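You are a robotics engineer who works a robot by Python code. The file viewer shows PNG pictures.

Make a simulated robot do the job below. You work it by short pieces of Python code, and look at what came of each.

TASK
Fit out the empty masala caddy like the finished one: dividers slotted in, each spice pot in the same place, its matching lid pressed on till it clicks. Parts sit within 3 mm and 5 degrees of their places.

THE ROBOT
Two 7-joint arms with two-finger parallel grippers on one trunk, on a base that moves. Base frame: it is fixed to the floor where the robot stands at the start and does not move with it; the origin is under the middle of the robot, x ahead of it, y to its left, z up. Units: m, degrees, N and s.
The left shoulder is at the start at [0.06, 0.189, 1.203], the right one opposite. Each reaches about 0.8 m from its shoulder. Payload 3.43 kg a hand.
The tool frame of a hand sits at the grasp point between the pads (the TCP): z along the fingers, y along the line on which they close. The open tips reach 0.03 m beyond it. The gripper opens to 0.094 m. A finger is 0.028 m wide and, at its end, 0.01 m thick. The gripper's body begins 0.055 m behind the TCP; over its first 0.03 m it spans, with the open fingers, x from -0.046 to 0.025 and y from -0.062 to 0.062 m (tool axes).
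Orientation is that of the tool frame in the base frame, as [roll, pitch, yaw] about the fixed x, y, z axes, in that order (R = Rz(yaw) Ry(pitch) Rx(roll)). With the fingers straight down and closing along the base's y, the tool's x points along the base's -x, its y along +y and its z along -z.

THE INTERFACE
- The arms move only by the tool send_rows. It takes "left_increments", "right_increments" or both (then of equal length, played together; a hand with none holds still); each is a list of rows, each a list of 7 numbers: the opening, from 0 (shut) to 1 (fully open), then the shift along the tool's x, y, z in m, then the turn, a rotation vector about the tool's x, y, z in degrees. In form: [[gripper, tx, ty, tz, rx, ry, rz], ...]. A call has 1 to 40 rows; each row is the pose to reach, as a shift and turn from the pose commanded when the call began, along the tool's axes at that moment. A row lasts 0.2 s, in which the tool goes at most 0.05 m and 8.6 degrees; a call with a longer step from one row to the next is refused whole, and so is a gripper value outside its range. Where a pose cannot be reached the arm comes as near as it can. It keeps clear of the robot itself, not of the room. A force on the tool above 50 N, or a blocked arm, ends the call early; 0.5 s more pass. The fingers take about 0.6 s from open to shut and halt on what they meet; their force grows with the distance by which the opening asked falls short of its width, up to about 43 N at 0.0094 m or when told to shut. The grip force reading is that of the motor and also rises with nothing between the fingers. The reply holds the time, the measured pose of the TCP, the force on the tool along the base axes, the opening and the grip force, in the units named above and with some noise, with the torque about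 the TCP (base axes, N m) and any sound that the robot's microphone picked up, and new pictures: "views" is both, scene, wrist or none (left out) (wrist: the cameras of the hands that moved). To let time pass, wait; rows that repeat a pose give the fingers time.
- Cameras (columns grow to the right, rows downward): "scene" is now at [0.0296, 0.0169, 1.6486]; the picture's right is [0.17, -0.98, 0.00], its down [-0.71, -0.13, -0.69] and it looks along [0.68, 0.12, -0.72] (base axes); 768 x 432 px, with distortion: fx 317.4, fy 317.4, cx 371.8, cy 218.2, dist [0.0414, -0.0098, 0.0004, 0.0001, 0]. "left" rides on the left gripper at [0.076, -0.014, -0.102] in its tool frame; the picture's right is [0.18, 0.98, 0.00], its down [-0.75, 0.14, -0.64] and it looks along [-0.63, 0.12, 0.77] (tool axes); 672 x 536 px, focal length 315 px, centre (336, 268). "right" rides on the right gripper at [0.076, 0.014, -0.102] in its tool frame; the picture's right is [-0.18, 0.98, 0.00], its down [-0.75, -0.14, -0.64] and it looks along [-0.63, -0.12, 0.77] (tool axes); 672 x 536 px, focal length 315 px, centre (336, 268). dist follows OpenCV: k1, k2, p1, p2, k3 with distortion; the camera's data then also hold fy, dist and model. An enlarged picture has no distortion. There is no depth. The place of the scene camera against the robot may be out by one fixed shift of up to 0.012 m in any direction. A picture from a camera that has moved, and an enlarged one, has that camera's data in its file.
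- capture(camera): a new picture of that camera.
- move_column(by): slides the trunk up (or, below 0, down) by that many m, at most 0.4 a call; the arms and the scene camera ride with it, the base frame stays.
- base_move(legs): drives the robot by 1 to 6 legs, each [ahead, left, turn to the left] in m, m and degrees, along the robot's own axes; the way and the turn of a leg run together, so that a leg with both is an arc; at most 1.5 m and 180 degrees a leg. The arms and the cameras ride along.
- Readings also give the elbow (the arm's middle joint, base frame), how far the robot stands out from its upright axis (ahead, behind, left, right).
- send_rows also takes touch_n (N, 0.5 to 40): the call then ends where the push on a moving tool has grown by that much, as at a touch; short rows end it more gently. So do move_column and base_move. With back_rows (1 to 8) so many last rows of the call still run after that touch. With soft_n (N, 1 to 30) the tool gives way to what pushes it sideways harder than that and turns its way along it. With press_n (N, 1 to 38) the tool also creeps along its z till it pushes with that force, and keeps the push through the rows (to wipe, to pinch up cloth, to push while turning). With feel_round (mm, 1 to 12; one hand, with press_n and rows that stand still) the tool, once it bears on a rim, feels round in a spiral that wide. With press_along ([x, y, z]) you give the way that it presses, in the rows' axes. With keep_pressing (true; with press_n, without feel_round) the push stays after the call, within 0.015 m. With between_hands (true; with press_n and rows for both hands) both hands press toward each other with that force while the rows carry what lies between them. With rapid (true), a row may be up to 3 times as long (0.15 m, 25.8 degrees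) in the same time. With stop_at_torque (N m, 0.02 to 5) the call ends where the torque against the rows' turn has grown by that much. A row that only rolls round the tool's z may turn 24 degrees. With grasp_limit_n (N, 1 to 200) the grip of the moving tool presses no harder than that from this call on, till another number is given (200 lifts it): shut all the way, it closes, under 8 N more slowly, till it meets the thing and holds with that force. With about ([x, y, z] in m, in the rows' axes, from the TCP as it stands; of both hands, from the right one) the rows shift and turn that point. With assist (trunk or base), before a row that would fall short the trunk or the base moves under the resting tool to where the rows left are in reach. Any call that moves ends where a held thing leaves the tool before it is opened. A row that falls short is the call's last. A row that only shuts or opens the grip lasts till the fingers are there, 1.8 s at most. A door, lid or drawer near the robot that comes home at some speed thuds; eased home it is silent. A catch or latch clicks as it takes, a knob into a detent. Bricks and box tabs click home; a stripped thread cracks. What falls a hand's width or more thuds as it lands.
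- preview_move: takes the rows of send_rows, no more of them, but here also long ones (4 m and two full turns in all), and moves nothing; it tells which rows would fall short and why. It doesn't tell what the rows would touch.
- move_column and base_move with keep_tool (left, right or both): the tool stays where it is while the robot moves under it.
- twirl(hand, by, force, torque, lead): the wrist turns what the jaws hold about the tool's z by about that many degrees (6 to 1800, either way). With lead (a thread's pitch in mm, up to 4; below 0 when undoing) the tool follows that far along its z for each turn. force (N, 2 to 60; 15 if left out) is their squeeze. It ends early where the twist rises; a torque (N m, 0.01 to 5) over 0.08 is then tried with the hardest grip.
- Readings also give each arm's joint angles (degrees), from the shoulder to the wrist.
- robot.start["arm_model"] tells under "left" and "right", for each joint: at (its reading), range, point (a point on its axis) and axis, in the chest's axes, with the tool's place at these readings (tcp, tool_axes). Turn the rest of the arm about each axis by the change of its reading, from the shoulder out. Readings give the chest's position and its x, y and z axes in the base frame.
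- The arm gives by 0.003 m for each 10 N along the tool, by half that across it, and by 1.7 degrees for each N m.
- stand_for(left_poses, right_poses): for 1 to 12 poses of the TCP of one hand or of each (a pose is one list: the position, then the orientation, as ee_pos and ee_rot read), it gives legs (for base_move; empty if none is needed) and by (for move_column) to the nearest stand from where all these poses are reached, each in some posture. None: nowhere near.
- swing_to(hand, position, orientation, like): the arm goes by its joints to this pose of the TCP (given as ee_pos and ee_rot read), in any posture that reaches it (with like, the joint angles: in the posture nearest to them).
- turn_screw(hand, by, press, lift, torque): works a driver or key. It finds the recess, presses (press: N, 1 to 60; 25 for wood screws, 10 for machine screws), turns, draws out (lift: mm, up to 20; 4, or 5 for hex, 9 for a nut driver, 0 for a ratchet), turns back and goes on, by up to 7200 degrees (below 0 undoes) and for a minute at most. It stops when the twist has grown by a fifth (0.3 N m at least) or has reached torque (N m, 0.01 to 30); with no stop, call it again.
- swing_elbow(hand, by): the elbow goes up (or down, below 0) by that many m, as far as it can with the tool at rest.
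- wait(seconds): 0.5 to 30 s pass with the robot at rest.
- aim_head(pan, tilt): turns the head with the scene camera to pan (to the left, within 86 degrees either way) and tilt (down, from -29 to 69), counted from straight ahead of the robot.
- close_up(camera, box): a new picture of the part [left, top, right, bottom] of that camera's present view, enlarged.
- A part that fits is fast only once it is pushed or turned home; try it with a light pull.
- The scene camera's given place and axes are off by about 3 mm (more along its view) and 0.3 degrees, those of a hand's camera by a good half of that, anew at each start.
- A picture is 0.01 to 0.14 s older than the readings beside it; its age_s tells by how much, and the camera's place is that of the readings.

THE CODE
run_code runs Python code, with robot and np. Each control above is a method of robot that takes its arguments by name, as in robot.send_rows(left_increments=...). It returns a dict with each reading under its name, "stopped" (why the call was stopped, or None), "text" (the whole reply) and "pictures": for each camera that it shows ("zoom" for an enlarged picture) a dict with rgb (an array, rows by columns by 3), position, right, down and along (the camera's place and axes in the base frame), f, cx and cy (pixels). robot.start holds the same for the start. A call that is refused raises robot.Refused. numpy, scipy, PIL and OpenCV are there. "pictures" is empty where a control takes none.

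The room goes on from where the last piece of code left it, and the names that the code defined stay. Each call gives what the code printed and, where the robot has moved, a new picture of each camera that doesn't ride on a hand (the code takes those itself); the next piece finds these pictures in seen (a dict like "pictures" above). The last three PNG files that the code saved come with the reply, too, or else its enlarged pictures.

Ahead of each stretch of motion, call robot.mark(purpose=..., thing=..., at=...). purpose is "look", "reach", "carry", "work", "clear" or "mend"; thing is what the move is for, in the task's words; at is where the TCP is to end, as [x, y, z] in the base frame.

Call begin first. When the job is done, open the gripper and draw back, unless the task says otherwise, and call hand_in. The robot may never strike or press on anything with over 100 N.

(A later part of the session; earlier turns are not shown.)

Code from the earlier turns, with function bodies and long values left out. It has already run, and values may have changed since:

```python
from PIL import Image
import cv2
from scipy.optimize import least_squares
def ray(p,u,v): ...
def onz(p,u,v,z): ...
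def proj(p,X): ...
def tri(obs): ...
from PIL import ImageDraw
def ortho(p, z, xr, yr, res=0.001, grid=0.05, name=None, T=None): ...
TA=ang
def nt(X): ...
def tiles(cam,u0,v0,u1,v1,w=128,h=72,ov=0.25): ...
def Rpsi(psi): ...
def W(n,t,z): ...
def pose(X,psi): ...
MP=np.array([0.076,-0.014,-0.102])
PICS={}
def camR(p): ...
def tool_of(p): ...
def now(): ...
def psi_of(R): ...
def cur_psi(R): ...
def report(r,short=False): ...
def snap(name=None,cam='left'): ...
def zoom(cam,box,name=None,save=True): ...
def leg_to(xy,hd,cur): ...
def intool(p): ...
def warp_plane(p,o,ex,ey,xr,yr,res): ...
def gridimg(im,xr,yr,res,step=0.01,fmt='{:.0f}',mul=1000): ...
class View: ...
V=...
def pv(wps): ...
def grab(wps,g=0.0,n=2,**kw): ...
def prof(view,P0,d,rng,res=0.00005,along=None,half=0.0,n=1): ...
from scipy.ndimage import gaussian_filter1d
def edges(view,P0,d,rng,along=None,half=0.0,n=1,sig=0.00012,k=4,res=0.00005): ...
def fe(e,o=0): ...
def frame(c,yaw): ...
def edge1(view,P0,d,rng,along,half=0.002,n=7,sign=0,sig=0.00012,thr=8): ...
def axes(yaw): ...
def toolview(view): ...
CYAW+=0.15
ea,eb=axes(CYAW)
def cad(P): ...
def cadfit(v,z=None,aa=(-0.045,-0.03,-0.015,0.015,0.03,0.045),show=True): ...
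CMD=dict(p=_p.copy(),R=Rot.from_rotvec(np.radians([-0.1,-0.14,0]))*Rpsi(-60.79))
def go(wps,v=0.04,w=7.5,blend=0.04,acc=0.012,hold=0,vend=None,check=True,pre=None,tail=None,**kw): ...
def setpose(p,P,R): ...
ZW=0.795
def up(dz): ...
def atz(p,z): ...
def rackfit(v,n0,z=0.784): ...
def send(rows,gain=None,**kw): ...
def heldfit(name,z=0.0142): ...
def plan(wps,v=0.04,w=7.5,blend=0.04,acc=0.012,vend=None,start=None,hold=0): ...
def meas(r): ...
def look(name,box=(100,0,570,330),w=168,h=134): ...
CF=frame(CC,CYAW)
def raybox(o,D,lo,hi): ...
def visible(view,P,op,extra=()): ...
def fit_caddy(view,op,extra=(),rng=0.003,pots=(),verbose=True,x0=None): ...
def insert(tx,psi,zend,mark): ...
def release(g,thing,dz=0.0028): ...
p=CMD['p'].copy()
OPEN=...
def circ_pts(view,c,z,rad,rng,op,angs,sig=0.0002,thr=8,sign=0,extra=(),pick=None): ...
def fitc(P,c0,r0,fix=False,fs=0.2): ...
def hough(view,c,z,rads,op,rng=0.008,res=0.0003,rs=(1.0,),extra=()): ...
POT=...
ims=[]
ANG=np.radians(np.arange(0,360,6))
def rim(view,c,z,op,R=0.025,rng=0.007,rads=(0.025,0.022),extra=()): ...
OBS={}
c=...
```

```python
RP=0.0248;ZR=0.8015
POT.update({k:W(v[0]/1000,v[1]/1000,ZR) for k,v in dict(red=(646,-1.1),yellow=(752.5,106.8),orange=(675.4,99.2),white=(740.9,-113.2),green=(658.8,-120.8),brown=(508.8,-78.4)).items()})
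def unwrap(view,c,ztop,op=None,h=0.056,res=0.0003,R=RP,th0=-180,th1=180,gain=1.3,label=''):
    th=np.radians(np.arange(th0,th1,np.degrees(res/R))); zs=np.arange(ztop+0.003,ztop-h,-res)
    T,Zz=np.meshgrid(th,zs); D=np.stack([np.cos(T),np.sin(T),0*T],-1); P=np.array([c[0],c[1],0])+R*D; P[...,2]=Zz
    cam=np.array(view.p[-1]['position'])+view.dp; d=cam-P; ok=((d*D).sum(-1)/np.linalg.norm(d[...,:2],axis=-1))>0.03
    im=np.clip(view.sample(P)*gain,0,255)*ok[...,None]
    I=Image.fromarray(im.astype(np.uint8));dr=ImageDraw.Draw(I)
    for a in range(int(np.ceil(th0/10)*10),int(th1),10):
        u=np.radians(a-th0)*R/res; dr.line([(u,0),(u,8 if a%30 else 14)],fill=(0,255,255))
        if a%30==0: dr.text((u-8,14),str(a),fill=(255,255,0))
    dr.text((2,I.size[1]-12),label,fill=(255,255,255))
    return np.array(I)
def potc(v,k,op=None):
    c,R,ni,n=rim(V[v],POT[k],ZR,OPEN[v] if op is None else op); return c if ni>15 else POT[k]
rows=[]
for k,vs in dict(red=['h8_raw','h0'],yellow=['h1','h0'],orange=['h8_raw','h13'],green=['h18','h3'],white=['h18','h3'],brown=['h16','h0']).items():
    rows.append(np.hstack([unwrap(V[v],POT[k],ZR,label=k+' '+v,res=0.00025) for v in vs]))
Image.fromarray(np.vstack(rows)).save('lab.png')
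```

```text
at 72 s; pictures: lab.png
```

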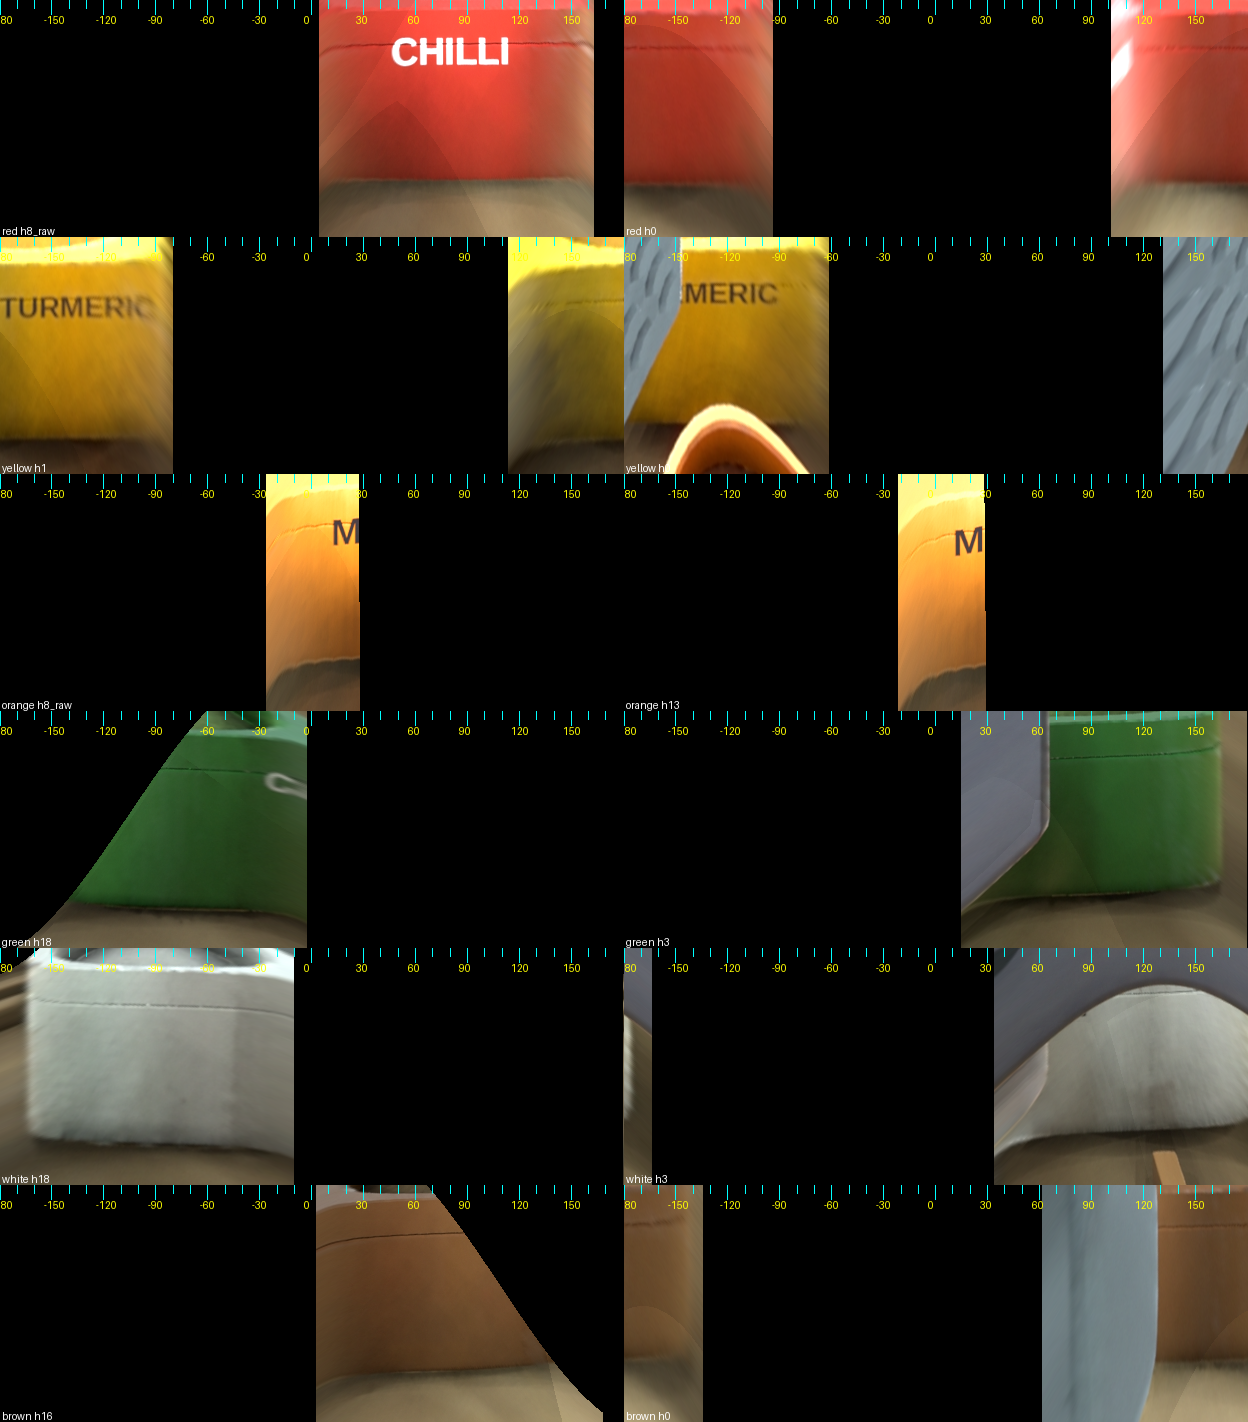

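```python
SDP=-0.0072*ea-0.0014*eb+np.array([0,0,-0.012])
for k in('s2','s3'): V[k].dp=SDP
Image.fromarray(V['s3'].top(0.812,W(0.76,-0.42,0),TA-90,(-0.24,0.24),(-0.13,0.12),0.0004,gain=1.3)).save('fin.png')
rows=[]
for k,vs in dict(red=['h8_raw','h12','h16'],orange=['h8_raw','h13']).items():
    for v in vs:
        if k=='red':
            c,R,ni,n=rim(V[v],POT[k],ZR,OPEN[v]); cam=V[v].p[-1]['position']; c=cam+(c-cam)*RP/R
        else:
            c0,R,ni,n=rim(V[v],POT['yellow'],ZR,OPEN[v]); c=POT[k]+(c0-POT['yellow'])
        rows.append(unwrap(V[v],c,c[2],label=k+' '+v,res=0.0001,th0=-20,th1=140,h=0.02))
Image.fromarray(np.vstack([x[:225,:690] for x in rows])).save('lab.png')
```

```text
at 72 s; pictures: fin.png, lab.png
```

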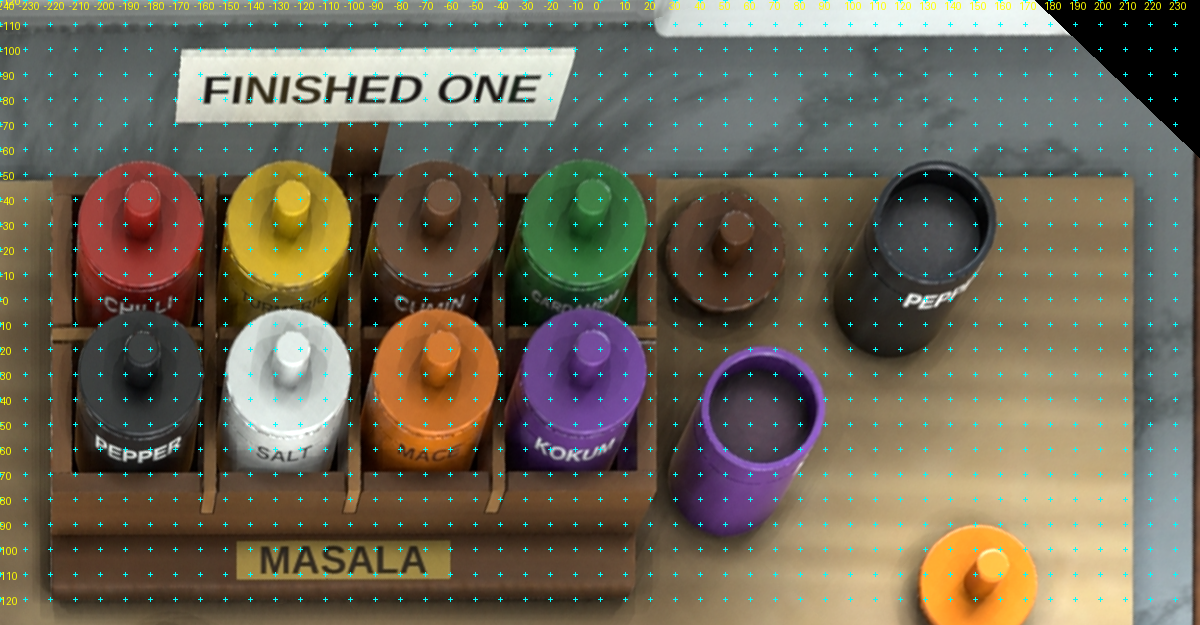

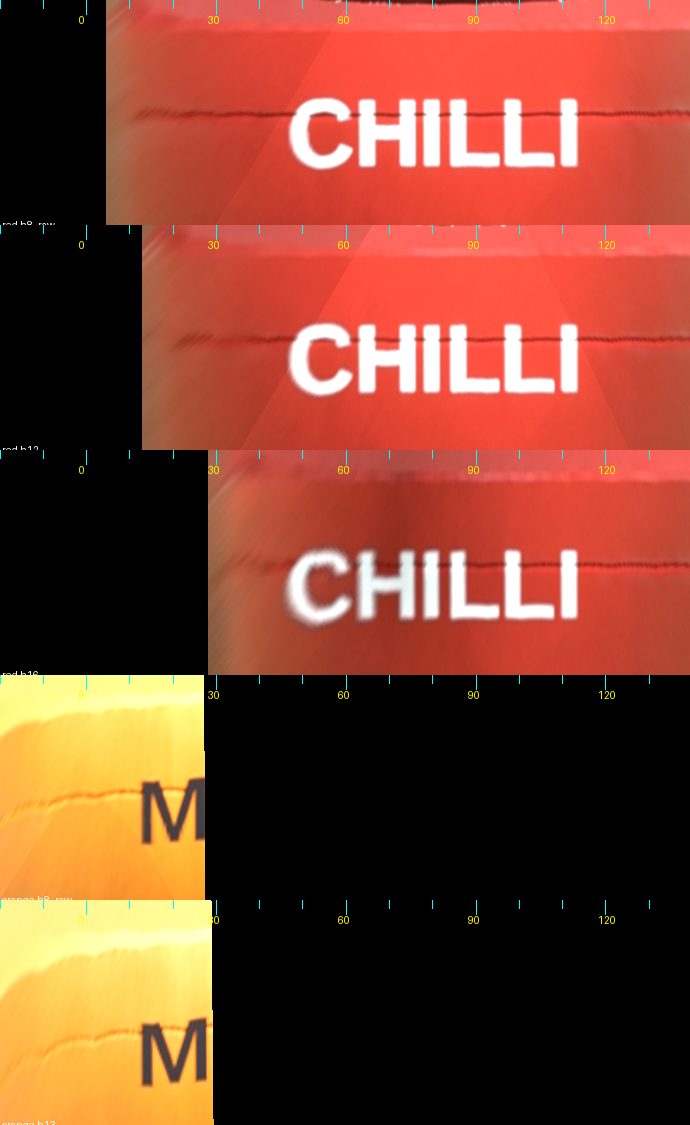

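```python
FF=frame(W(0.76,-0.42,0),TA-90)
rows=[];FIN={}
for k,(a,b) in dict(black=(-184.5,-28.5),white=(-125,-28.5),orange=(-66,-28.5),purple=(-6.5,-28.5),red=(-184.5,30.5),yellow=(-125,30.5),brown=(-66,30.5),green=(-6.5,30.5)).items():
    c=FF(a/1000,b/1000,0.812)
    c1,sc=hough(V['s3'],c,0.812,(0.025,),0,rng=0.002)
    FIN[k]=c1
    rows.append(unwrap(V['s3'],c1,0.812,label=k,res=0.00015,th0=TA+180-80,th1=TA+180+80,h=0.026,gain=1.5)[:190,:460])
for k,(a,b) in dict(purple=(65.5,-43),black=(133.5,31)).items():
    c1,sc=hough(V['s3'],FF(a/1000,b/1000,0.812),0.812,(0.0246,0.0218),0,rng=0.003); cam=V['s3'].p[0]['position']+SDP
    POT[k]=cam+(c1-cam)*(ZR-cam[2])/(0.812-cam[2]); print(k,nt(POT[k]))
    rows.append(unwrap(V['s3'],POT[k],ZR,label='loose '+k,res=0.00015,th0=TA+180-80,th1=TA+180+80,h=0.026,gain=1.5)[:190,:460])
rows+=[rows[0]*0]*2
Image.fromarray(np.vstack([np.hstack(rows[i:i+3]) for i in (0,3,6,9)])).save('lab.png'); print(TA+180)
```

```text
purple [ 0.7238 -0.4889  0.8015]
black [ 0.7994 -0.5584  0.8015]
222.15759249201255
at 72 s; pictures: lab.png
```

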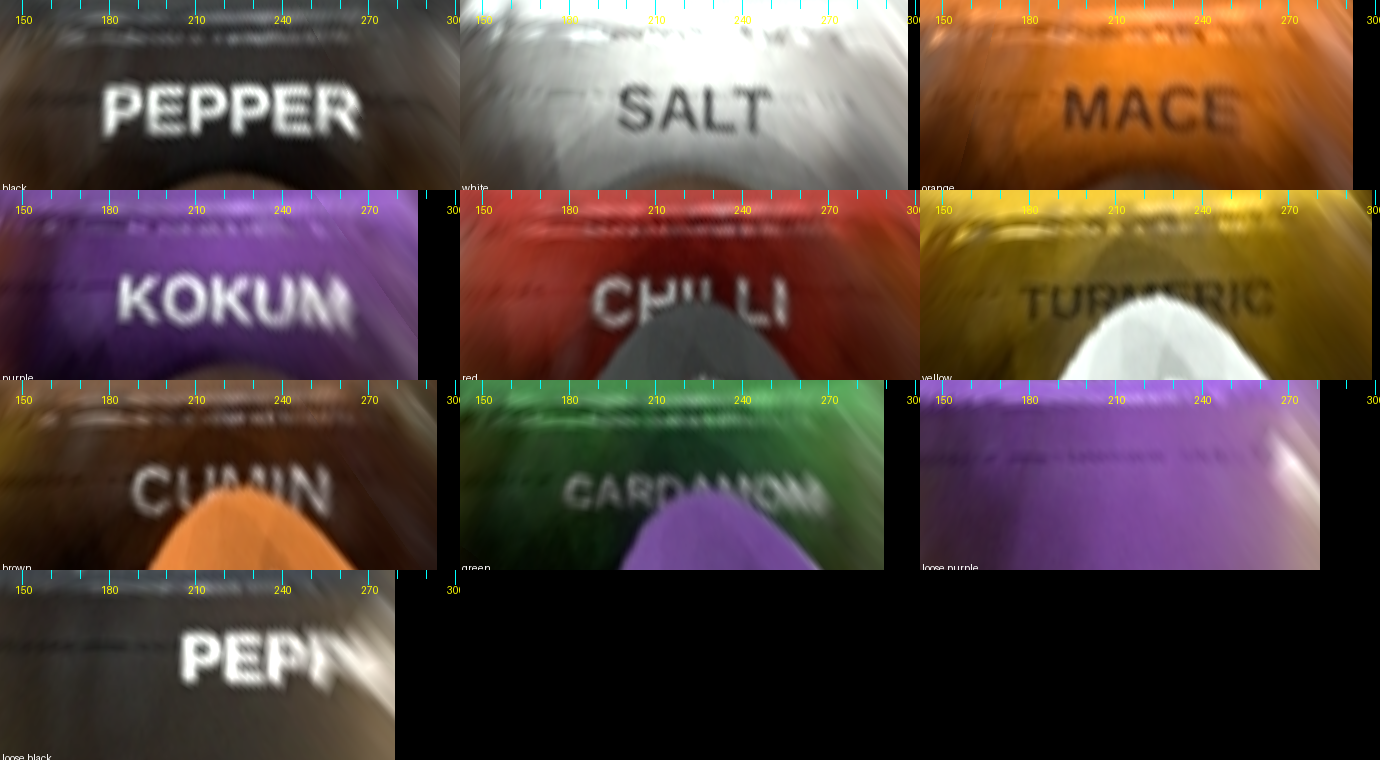

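```python
LAB=dict(red=80.5,orange=42.5,yellow=-133.7,black=249,purple=304,green=18,white=30,brown=-35)
FRONT=CYAW+90
SLOT=dict(black=(0.0885,0.0295),white=(0.0295,0.0295),orange=(-0.0295,0.0295),purple=(-0.0885,0.0295),red=(0.0885,-0.0295),yellow=(0.0295,-0.0295),brown=(-0.0295,-0.0295),green=(-0.0885,-0.0295))
release(0.22,'third short divider',0.003)
def to_pot(k,psi,g0,zc=0.875,zh=0.85):
    t=atz(POT[k],zh)
    robot.mark(purpose='reach',thing=k+' spice pot',at=atz(t,0.8215).tolist())
    r=go([(atz(CMD['p'],zc),None,g0,0.03),(atz(t,zc),psi,0.72),(t,psi,0.72,0.02)],blend=[(0.03,0.08),(0.08,0.022)],hold=1)
    v=look('p_'+k,(100,0,570,330)); op=r['left_opening']
    c,R,ni,n=rim(v,POT[k],ZR,op,R=RP,rads=(RP,0.0218)); cam=v.p[-1]['position']; c2=cam+(c-cam)*RP/R
    print('rim',nt(c)*1000,R*1000,ni,n,'scaled',nt(c2)*1000,'was',nt(POT[k])*1000)
    Image.fromarray(np.hstack([v.top(c2[2],c2,psi-90,(-0.04,0.04),(-0.04,0.04),0.0002),np.pad(unwrap(v,c2,c2[2],res=0.00015,th0=psi+180-90,th1=psi+180+90,h=0.03),((0,400),(0,0),(0,0)))[:400]])).save('rim.png')
    return c2
c=to_pot('red',35.5,0.22)
```

```text
meas-cmd mm [-1.5 -1.3 -1.8] deg [-0.01  0.13 -0.01]
t=73.0 stop=None tcp=[0.6443 0.0356 0.8092] nt=[ 0.5015 -0.4061  0.8092] psi=29.50 tilt=[-0.01  0.13] F=[0.5, -0.4, 0.9] T=[-0.03, -0.02, 0.0] open=0.021 gf=0.1 ["left joints allow a turn about the tool's z of: [210.0, -130.0]", 'stops so far: 1']
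   meas-cmd mm [-1.8  0.5 -3.4] deg [-0.15  0.05  0.02]
t=76.7 stop=None tcp=[0.4778 0.4333 0.8466] nt=[0.645  0.0005 0.8466] psi=35.52 tilt=[-0.15  0.05] F=[-0.2, -0.8, 0.6] T=[-0.01, -0.01, 0.02] open=0.0679 gf=0.1 ["left joints allow a turn about the tool's z of: [140.0, -190.0]", 'stops so far: 1']
rim [646.6904  -1.0719 801.5   ] 24.52996702163082 60 60 scaled [647.5548  -1.0342 799.8785] was [646.   -1.1 801.5]
at 77 s; pictures: scene, p_red.png, rim.png
```

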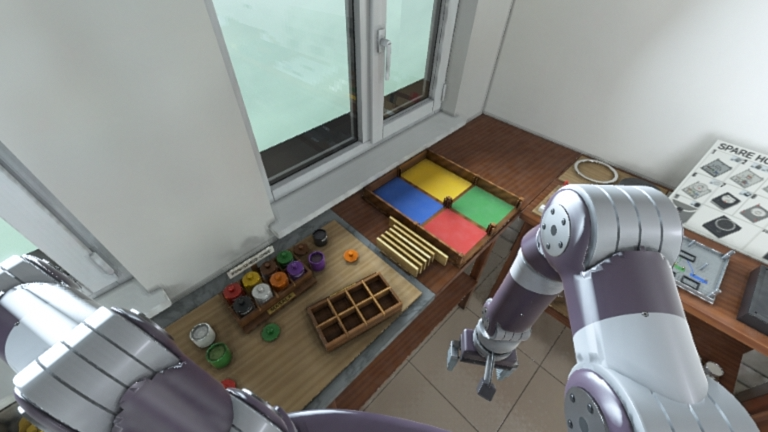

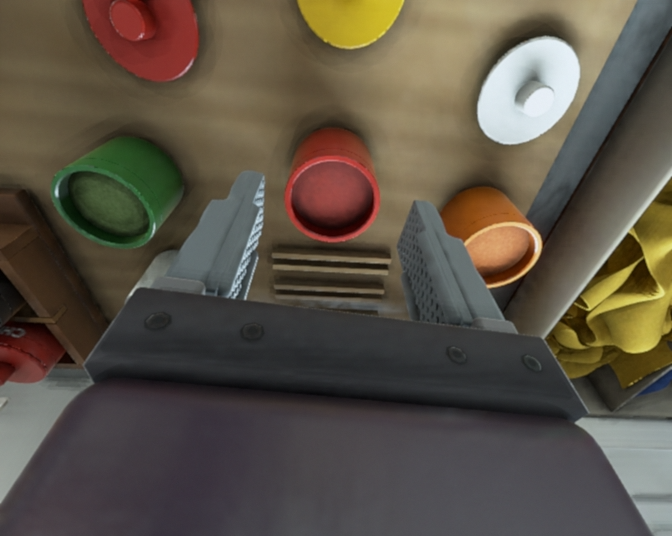

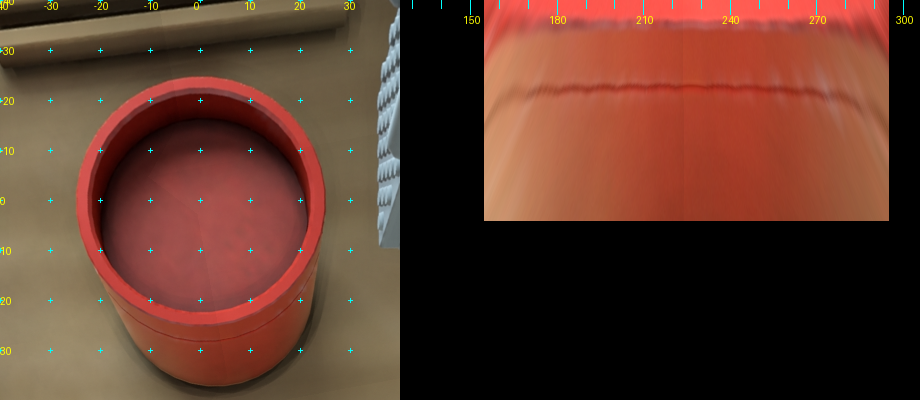

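```python
FO=np.array([0.0007,0.0003,0])
def held_pot(name,op):
    tv=toolview(V[name]); tv.kind='tool'
    angs=np.radians(np.r_[np.arange(-50,51,4),np.arange(130,231,4)])
    c=np.array([0.0007,0.0003,0.02])
    best=None
    for rng in (0.003,0.001):
        P=[]
        for th in angs:
            d=np.array([np.cos(th),np.sin(th),0]);al=np.array([-d[1],d[0],0])
            for rad in (RP,0.0219):
                Q=c+rad*d
                P.append((Q,d,al,rad))
        if rng>0.002:
            # coarse search over centre and height
            G={}
            sc=[]
            for i,th in enumerate(angs):
                d=np.array([np.cos(th),np.sin(th),0]);al=np.array([-d[1],d[0],0])
                s,im=prof(tv,c+0.0235*d,d,0.007,0.0001,al,0.0008,5)
                if s is not None: G[th]=(s+0.0235,np.minimum(np.linalg.norm(gaussian_filter1d(im,2.5,axis=0,order=1),axis=1),3))
            bs=-1
            for dx in np.arange(-0.004,0.0041,0.0002):
                for dy in np.arange(-0.001,0.0011,0.0002):
                    for k_ in (0.975,0.985,0.995,1.005,1.015,1.025):
                        t=sum(np.interp(np.array([RP,0.0219])*k_+dx*np.cos(th)+dy*np.sin(th),*g).sum() for th,g in G.items())
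                        if t>bs: bs=t;best=(dx,dy,k_)
            c=c+[best[0],best[1],0];k_=best[2]
        else:
            pts=[]
            for th in angs:
                d=np.array([np.cos(th),np.sin(th),0]);al=np.array([-d[1],d[0],0]);Q=c+RP*k_*d
                e=edge1(tv,Q,d,0.0008,al,0.0008,5,sig=0.0002,thr=5)
                if e: pts.append(Q+d*e[0])
            x,ni,n=fitc(np.array(pts),c,RP*k_)
    c=np.array([x[0],x[1],0.02]); c2=MP+(c-MP)*0.0247/x[2]
    print('held pot',(c*1000).round(2),'R',round(x[2]*1000,2),ni,n,'scaled',(c2*1000).round(2))
    return c2
def grip_pot(k,c,psi):
    R=Rpsi(psi); t=c-R.apply(FO); t[2]=c[2]+0.020
    p,R0=now(); t=t+(CMD['p']-p)
    robot.mark(purpose='reach',thing=k+' spice pot',at=t.tolist())
    r=go([(atz(t,CMD['p'][2]-0.008),psi,0.70),(t,psi,0.66)],v=0.012,acc=0.006,blend=0.008,tail=[0.56,0.47,0.47])
    look('g_'+k,(200,60,480,330)); HP[k]=held_pot('g_'+k,r['left_opening']); GPSI[k]=cur_psi(now()[1])
    return r
HP={};GPSI={};PLACED={}
def fit_caddy(view,op,extra=(),rng=0.003,pots=(),held=None,verbose=True,x0=None):
    cam=np.array(view.p[-1]['position']); S=[]
    aa=[c+d for c in(-0.0885,-0.0295,0.0295,0.0885) for d in(-0.019,-0.0095,0,0.0095,0.019)]
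    bb=[c+d for c in(-0.0295,0.0295) for d in(-0.019,-0.0095,0,0.0095,0.019)]
    for a in aa:
        for b in(0.0645,0.0565,-0.0565,-0.0645): S.append((a,b,1,1.0))
        for b in(0.0025,-0.0025): S.append((a,b,1,0.6))
    for b in bb:
        for a in(0.1235,0.1155,-0.1155,-0.1235): S.append((a,b,0,1.0))
        for a in(0.0615,0.0565,0.0025,-0.0025,-0.0565,-0.0615): S.append((a,b,0,0.6))
    x=np.zeros(4) if x0 is None else np.array(x0,float)
    cyl=[(pc,ZW,zt) for pc,zt in pots]
    if held is not None:
        tp,tR=tool_of(view.p[-1]); pc=tp+tR.apply(held[0]); cyl.append((pc,pc[2]-held[1],pc[2]))
    for it,rg in enumerate((min(rng,0.0024),0.0012)):
        Fr=frame(CF(x[0]/1000,x[1]/1000,0),CYAW+x[2]); e=axes(CYAW+x[2]); z=ZW+x[3]/1000; M=[]
        for a,b,ax,wt in S:
            P=Fr(a,b,z)
            if not visible(view,[P+e[ax]*rg,P-e[ax]*rg,P+e[1-ax]*0.003,P-e[1-ax]*0.003],op,extra).all(): continue
            hid=False
            for (pc,zb,zt) in cyl:
                for zz in np.linspace(max(zb,z),zt,8):
                    Pq=cam+(P-cam)*(zz-cam[2])/(z-cam[2])
                    if np.linalg.norm(Pq[:2]-pc[:2])<0.027: hid=True
            if hid: continue
            ed=edge1(view,P,e[ax],rg,e[1-ax],0.003,7,sig=0.00025,thr=8)
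            if ed: M.append((P+e[ax]*ed[0],(a,b)[ax],ax,wt))
        Ps=np.array([m[0] for m in M]);val=np.array([m[1] for m in M]);axs=np.array([m[2] for m in M]);wt=np.array([m[3] for m in M])
        def res(x):
            Q=cam+(Ps-cam)*((ZW+x[3]/1000-cam[2])/(Ps[:,2]-cam[2]))[:,None]
            d=Q-CF(x[0]/1000,x[1]/1000,0); e=axes(CYAW+x[2])
            return np.r_[(np.where(axs==0,d@e[0],d@e[1])-val)*1000*wt, x*[0.05,0.05,0.3,0.15]]
        x=least_squares(res,x,loss='soft_l1' if it==0 else 'cauchy',f_scale=0.25).x
    rr=res(x)[:-4]
    if verbose: print('caddy da,db,dyaw,dz',x.round(2),'n',(axs==0).sum(),(axs==1).sum(),'inliers',(abs(rr)<0.4).sum(),'med',np.median(abs(rr)).round(2))
    return x
for k in('h10','h11','h14','h15','h18','h19','h20'): fit_caddy(V[k],0.005)
def carry_pot(k,via=None):
    psi=GPSI[k]+DEL[k]; t=CF(*SLOT[k],0)-Rpsi(psi).apply(HP[k]*[1,1,0]); t[2]=0.867
    robot.mark(purpose='carry',thing=k+' spice pot',at=atz(t,0.829).tolist())
    r=go([(atz(CMD['p'],0.905),None,None,0.025),(atz(t,0.905),psi,None),(t,psi,None,0.02)],blend=[(0.045,0.08),(0.08,0.028)],hold=1,acc=0.011)
    return check_pot(k,'c_'+k,r)
def check_pot(k,name,r):
    v=look(name,(0,0,670,345)); hp=held_pot(name,r['left_opening'])
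    x=fit_caddy(v,r['left_opening'],pots=[(p,0.81) for p in PLACED.values()],held=(hp,0.043))
    tp,tR=v.tool; pc=tp+tR.apply(hp+[0,0,0.03]); goal=frame(CF(x[0]/1000,x[1]/1000,0),CYAW+x[2])(*SLOT[k],0)
    d=goal-pc; d[2]=0; print('pot to go (a,b) mm',(np.array([d@ea,d@eb])*1000).round(2),'rim over wall',round((tp[2]-hp[2]-ZW)*1000-x[3],1))
    return d,tp[2]-hp[2]-ZW-x[3]/1000
DEL={'red':FRONT-LAB['red']}
r=grip_pot('red',W(0.6472,-0.00105,0.8006),35.5)
assert 0.046<r['left_opening']<0.051
d,hh=carry_pot('red')
```

```text
caddy da,db,dyaw,dz [-1.11 -1.13  0.14  1.15] n 45 78 inliers 115 med 0.11
caddy da,db,dyaw,dz [-0.09  0.27  0.07  0.44] n 20 57 inliers 72 med 0.09
caddy da,db,dyaw,dz [-0.61  1.08  0.11 -0.15] n 66 74 inliers 135 med 0.1
caddy da,db,dyaw,dz [ 1.52 -0.02  0.12  0.31] n 37 64 inliers 98 med 0.08
caddy da,db,dyaw,dz [0.73 0.1  0.08 0.72] n 60 69 inliers 127 med 0.08
caddy da,db,dyaw,dz [-0.36  1.43  0.2   1.94] n 44 51 inliers 93 med 0.08
caddy da,db,dyaw,dz [-0.3   0.1   0.37  0.05] n 36 46 inliers 81 med 0.1
   meas-cmd mm [-1.5 -0.6  1.8] deg [0.1  0.32 0.01]
t=78.8 stop=None tcp=[0.4798 0.4331 0.8224] nt=[ 0.6464 -0.0009  0.8224] psi=35.51 tilt=[0.1  0.32] F=[0.1, -0.9, 0.6] T=[-0.03, -0.01, -0.01] open=0.0493 gf=23.1 ["left joints allow a turn about the tool's z of: [150.0, -190.0]", 'stops so far: 1']
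held pot [ 0.5   0.09 20.  ] R 24.56 46 52 scaled [ 0.07  0.17 20.69]
   meas-cmd mm [-3.1 -1.8  1.4] deg [-0.    0.27  0.16]
t=83.6 stop=None tcp=[ 0.7072 -0.0981  0.8684] nt=[ 0.4584 -0.5473  0.8684] psi=-15.53 tilt=[-0.    0.27] F=[0.9, 0.3, 0.0] T=[0.0, -0.01, 0.0] open=0.0493 gf=22.9 ["left joints allow a turn about the tool's z of: [180.0, -160.0]", 'stops so far: 1']
held pot [ 0.56  0.13 20.  ] R 24.51 42 52 scaled [-0.02  0.23 20.94]
caddy da,db,dyaw,dz [-0.59 -1.35  0.33  1.46] n 49 56 inliers 99 med 0.08
pot to go (a,b) mm [-0.4   2.83] rim over wall 51.0
at 84 s; pictures: scene, g_red.png, c_red.png
```

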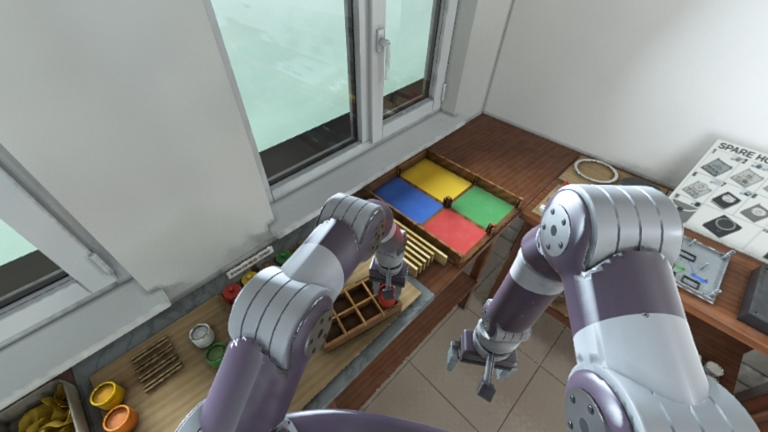

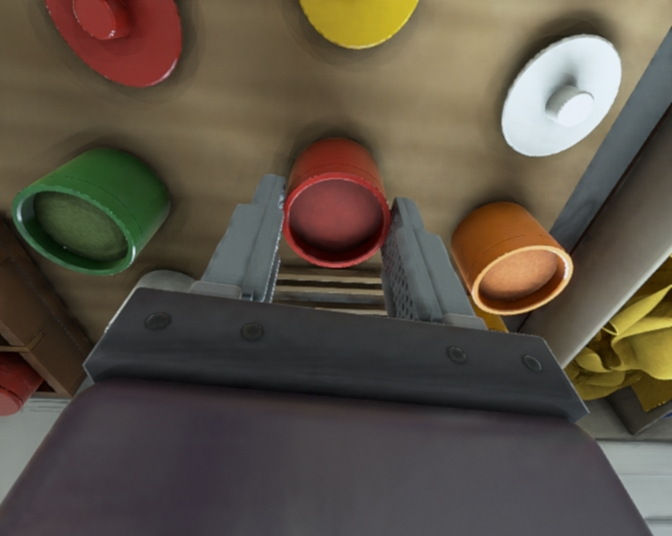

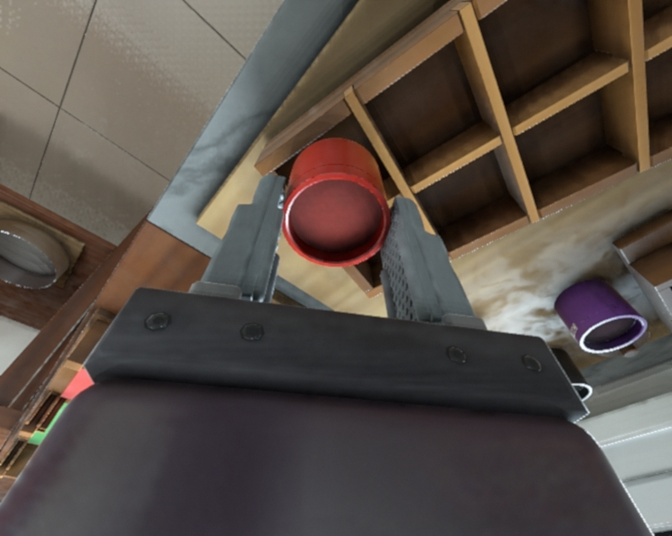

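```python
RIMH=0.0138
def lower_pot(k,d,hh,over=0.0015):
    c=CMD['p']+d; ze=c[2]-(hh-RIMH)-over
    robot.mark(purpose='carry',thing=k+' spice pot',at=atz(c,ze+over).tolist())
    r=go([(atz(c,c[2]-0.005),None,None,0.005),(atz(c,ze+0.006),None,None,0.005),(atz(c,ze),None,None,0.002)],v=0.005,acc=0.003,blend=0.003,hold=2,touch_n=7)
    return check_pot(k,'d_'+k,r)
V['c_red'].p.insert(0,zoom('left',[530,260,672,410],'purple_lab',save=False))
d,hh=lower_pot('red',d,hh)
```

```text
meas-cmd mm [2.4 0.1 3.9] deg [-0.11 -0.1  -0.27]
t=86.3 stop=stopped in row 11 (left hand): the force on the tool changed by as much as was asked; the commanded pose now lies on the row's line, as far along as the tool got tcp=[ 0.7119 -0.0962  0.8335] nt=[ 0.4632 -0.5491  0.8335] psi=-15.86 tilt=[-0.11 -0.1 ] F=[-0.6, -0.4, 0.8] T=[-0.02, 0.0, 0.03] open=0.0493 gf=22.9 ["left joints allow a turn about the tool's z of: [180.0, -160.0]", 'stops so far: 1', "stopped in row 11 (left hand): the force on the tool changed by as much as was asked; the commanded pose now lies on the row's line, as far along as the tool got"]
held pot [ 0.7   0.07 20.  ] R 24.71 46 52 scaled [ 0.72  0.06 19.97]
caddy da,db,dyaw,dz [-0.68 -1.36  0.37  0.13] n 34 50 inliers 84 med 0.11
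pot to go (a,b) mm [-1.   -1.75] rim over wall 18.5
at 86 s; pictures: scene, d_red.png
```

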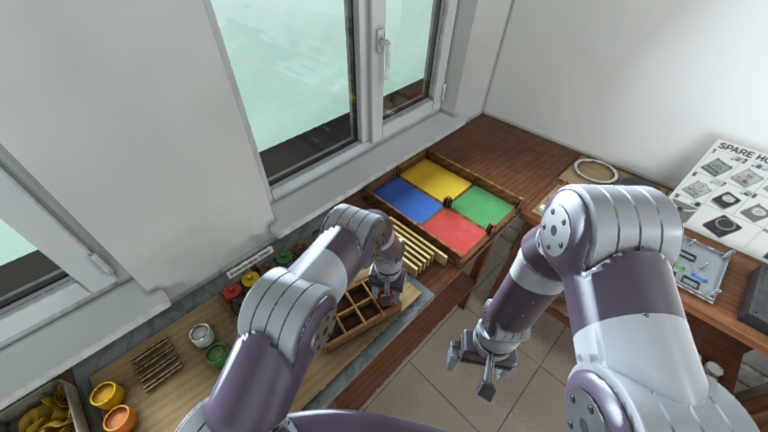

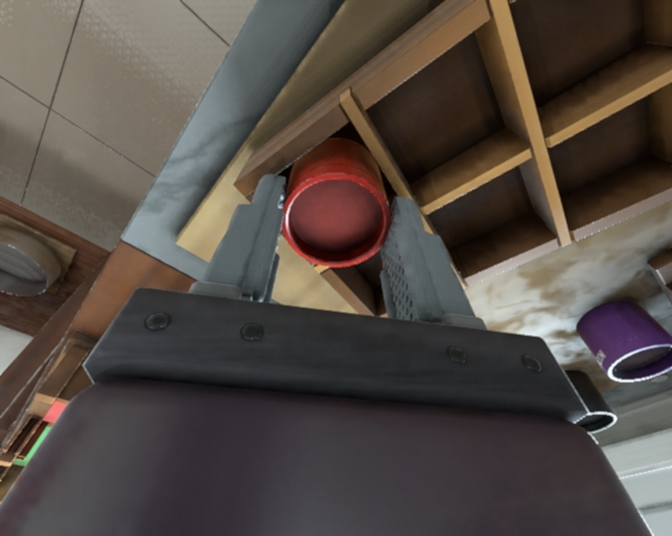

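```python
print('board corner',tri([(PICS['h10'],63.5,55),(PICS['c_red'],197.5,222),(PICS['d_red'],176.5,243.5),(PICS['h11'],0,62)][:3]))
for k in('h10','h14','h18'):
    v=V[k]; x=fit_caddy(v,0.005,verbose=False); cam=cad(v.p[-1]['position'])
    for a in(-0.09,-0.03,0.03,0.09):
        e=edges(v,CF(a,-0.016,ZW),eb,0.004,ea,0.004,9,k=1)
        if e:
            bj=-16+e[0][0]*1000; dep=(cam[2]-ZW*1000)*(x[1]-2.5-cam[1])/(bj-cam[1]); print(k,a,'floor below top',round(dep-(cam[2]-ZW*1000-x[3]),1),round(e[0][1]))
print('finished lid tops pitch',np.linalg.norm(FIN['black']-FIN['purple'])/3,np.linalg.norm(FIN['red']-FIN['green'])/3)
zoom('left',[220,110,440,290],'dz'); zoom('left',[560,280,672,400],'pz');
```

```text
board corner (array([ 0.7515, -0.2112,  0.7565]), [0.0005637102718566285, 0.00025683637398582785, 0.0005733371051756859])
h10 -0.09 floor below top 29.2 10
h10 -0.03 floor below top 28.9 25
h10 0.03 floor below top 28.5 28
h10 0.09 floor below top 28.0 17
h14 -0.09 floor below top 28.5 24
h14 -0.03 floor below top 28.3 31
h14 0.03 floor below top 28.0 14
h14 0.09 floor below top 27.8 18
h18 -0.09 floor below top 28.6 22
h18 -0.03 floor below top 28.3 15
h18 0.03 floor below top 28.0 21
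h18 0.09 floor below top 27.8 9
finished lid tops pitch 0.05911128579748944 0.05911128579748944
at 86 s; pictures: dz.png, pz.png
```

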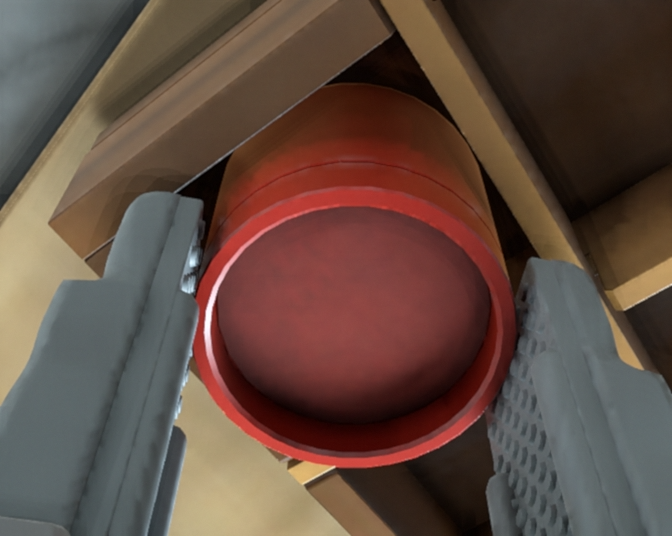

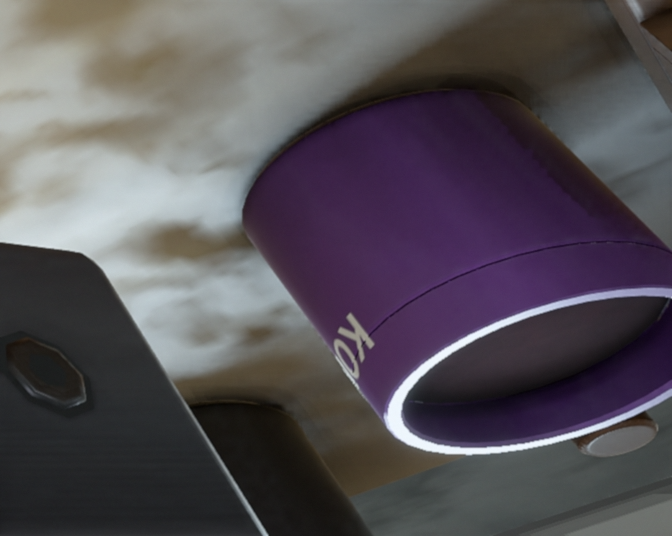

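```python
RIMH=0.0174
c=CMD['p']+d*0.9
robot.mark(purpose='carry',thing='red spice pot',at=c.tolist())
r=go([(c,None,None),(c-[0,0,0.0015],None,None)],v=0.002,acc=0.002,blend=0.0005,hold=2)
d,hh=check_pot('red','e_red',r)
```

```text
meas-cmd mm [ 1.6 -1.5  1.1] deg [ 0.02 -0.26 -0.27]
t=87.2 stop=None tcp=[ 0.7117 -0.0976  0.8331] nt=[ 0.462  -0.55    0.8331] psi=-15.99 tilt=[ 0.02 -0.26] F=[1.6, 1.1, 2.2] T=[0.12, 0.0, -0.06] open=0.0493 gf=22.9 ["left joints allow a turn about the tool's z of: [180.0, -160.0]", 'stops so far: 1']
held pot [ 0.7   0.07 20.  ] R 24.71 47 52 scaled [ 0.73  0.06 19.95]
caddy da,db,dyaw,dz [ 1.03 -0.67  0.27 -0.1 ] n 33 50 inliers 83 med 0.11
pot to go (a,b) mm [-0.45 -0.47] rim over wall 18.3
at 87 s; pictures: scene, e_red.png
```

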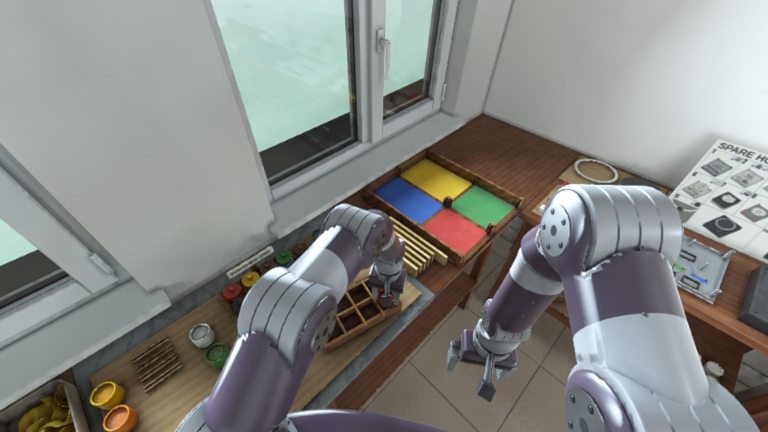

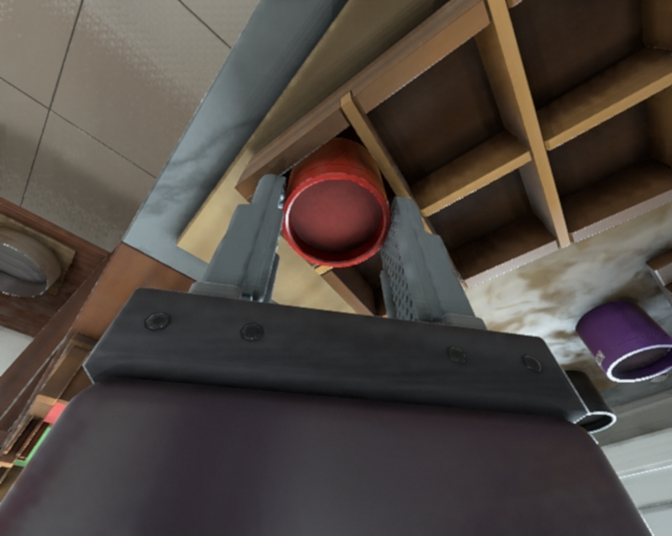

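```python
RIMH=0.0183
def let_go_pot(k):
    PLACED[k]=CF(*SLOT[k],0)
    robot.mark(purpose='clear',thing=k+' spice pot',at=up(0.0005).tolist())
    return go([(up(0.0005),None,0.585)],hold=1)
def to_pot(k,psi,zc=0.885,zh=0.85):
    t=atz(POT[k],zh)
    robot.mark(purpose='reach',thing=k+' spice pot',at=atz(t,0.8215).tolist())
    r=go([(atz(CMD['p'],zc),None,None,0.025),(atz(t,zc),psi,0.72),(t,psi,0.72,0.02)],blend=[(0.035,0.08),(0.08,0.028)],hold=1,acc=0.011)
    return see_pot(k,psi,r)
def see_pot(k,psi,r):
    v=look('p_'+k,(100,0,570,330)); op=r['left_opening']
    c,R,ni,n=rim(v,POT[k],ZR,op,R=RP,rads=(RP,0.0218)); cam=v.p[-1]['position']; c2=cam+(c-cam)*0.0247/R
    print('rim',nt(c)*1000,R*1000,ni,n,'scaled',nt(c2)*1000,'was',nt(POT[k])*1000)
    Image.fromarray(np.hstack([v.top(c2[2],c2,psi-90,(-0.04,0.04),(-0.04,0.04),0.0002),np.pad(unwrap(v,c2,c2[2],res=0.00012,th0=psi+180-80,th1=psi+180+100,h=0.03),((0,400),(0,0),(0,0)))[:400]])).save('rim.png')
    return c2
let_go_pot('red')
c=to_pot('yellow',-88.7)
zoom('scene',[300,262,412,356],'s_red');
```

```text
meas-cmd mm [ 0.1  0.2 -0.1] deg [ 0.14 -0.19  0.36]
t=87.9 stop=None tcp=[ 0.7106 -0.0964  0.8327] nt=[ 0.4621 -0.5484  0.8327] psi=-15.44 tilt=[ 0.14 -0.18] F=[0.2, -0.3, 0.0] T=[0.04, 0.01, 0.0] open=0.0549 gf=0.1 ["left joints allow a turn about the tool's z of: [180.0, -160.0]", 'stops so far: 1']
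   meas-cmd mm [ 1.7 -0.1  0.3] deg [-0.1  -0.11  0.15]
t=93.9 stop=None tcp=[0.4878 0.5841 0.8503] nt=[0.7536 0.1056 0.8503] psi=-88.55 tilt=[-0.1  -0.11] F=[0.5, 1.1, -0.1] T=[-0.02, 0.0, 0.0] open=0.0673 gf=0.1 ["left joints allow a turn about the tool's z of: [10.0, -330.0]", 'stops so far: 1']
rim [753.2044 106.9774 801.5   ] 24.635989060133173 58 60 scaled [753.1021 106.8069 801.1087] was [752.5 106.8 801.5]
at 94 s; pictures: scene, p_yellow.png, rim.png, s_red.png
```

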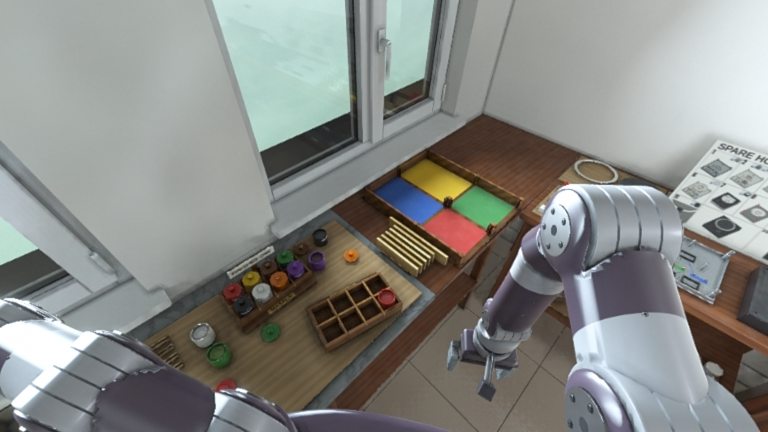

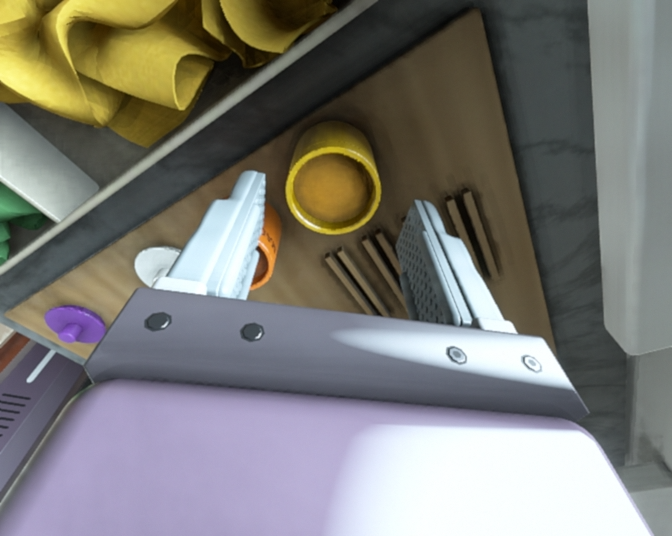

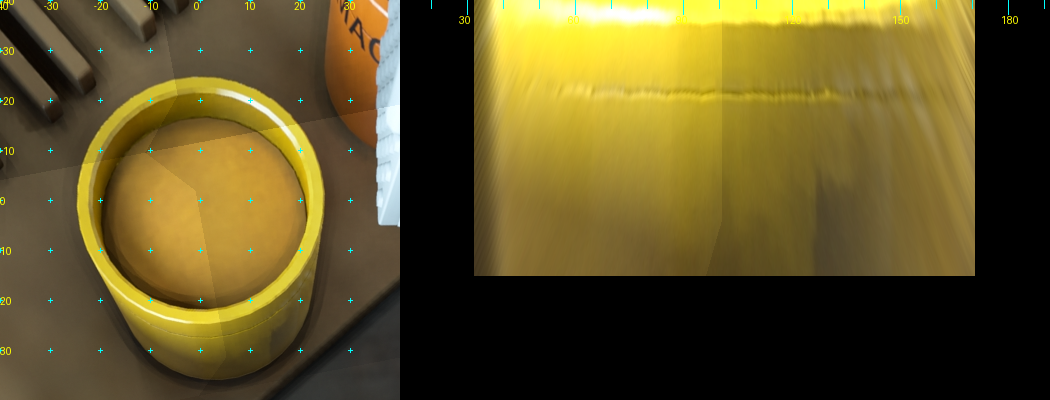

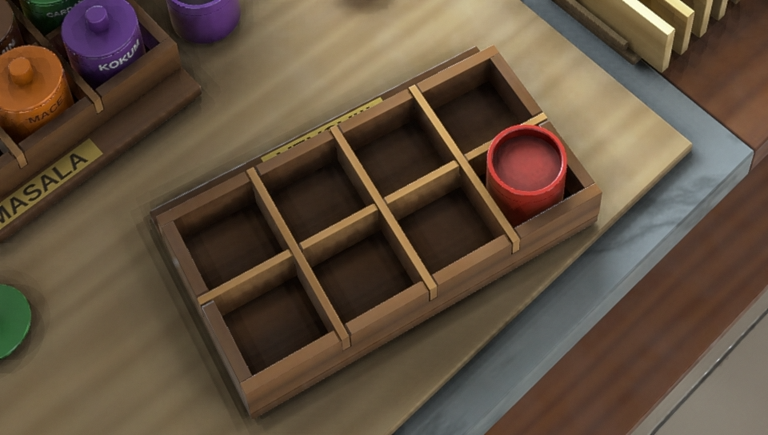

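```python
DEL['yellow']=FRONT-LAB['yellow']
r=grip_pot('yellow',c,-88.7)
assert 0.046<r['left_opening']<0.051
d,hh=carry_pot('yellow')
```

```text
meas-cmd mm [-1.2  1.   1.9] deg [-0.06  0.27  0.14]
t=96.3 stop=None tcp=[0.4851 0.585  0.823 ] nt=[0.7522 0.108  0.823 ] psi=-88.56 tilt=[-0.06  0.27] F=[-0.1, -0.6, 0.8] T=[-0.01, 0.03, 0.01] open=0.0496 gf=21.0 ["left joints allow a turn about the tool's z of: [10.0, -330.0]", 'stops so far: 1']
held pot [ 1.05  0.05 20.  ] R 24.57 48 52 scaled [ 0.67  0.13 20.62]
   meas-cmd mm [-1.9 -1.3 -1.5] deg [ 0.4   0.01 -0.16]
t=103.5 stop=None tcp=[ 0.6798 -0.0453  0.8655] nt=[ 0.4735 -0.4899  0.8655] psi=74.29 tilt=[0.4  0.01] F=[0.2, 0.1, -0.8] T=[0.01, -0.05, -0.01] open=0.0496 gf=21.6 ["left joints allow a turn about the tool's z of: [270.0, -70.0]", 'stops so far: 1']
held pot [ 0.9  -0.04 20.  ] R 24.58 43 52 scaled [ 0.54  0.03 20.59]
caddy da,db,dyaw,dz [ 0.34 -0.26  0.3   0.92] n 31 33 inliers 61 med 0.09
pot to go (a,b) mm [0.58 1.85] rim over wall 49.0
at 104 s; pictures: scene, g_yellow.png, c_yellow.png
```

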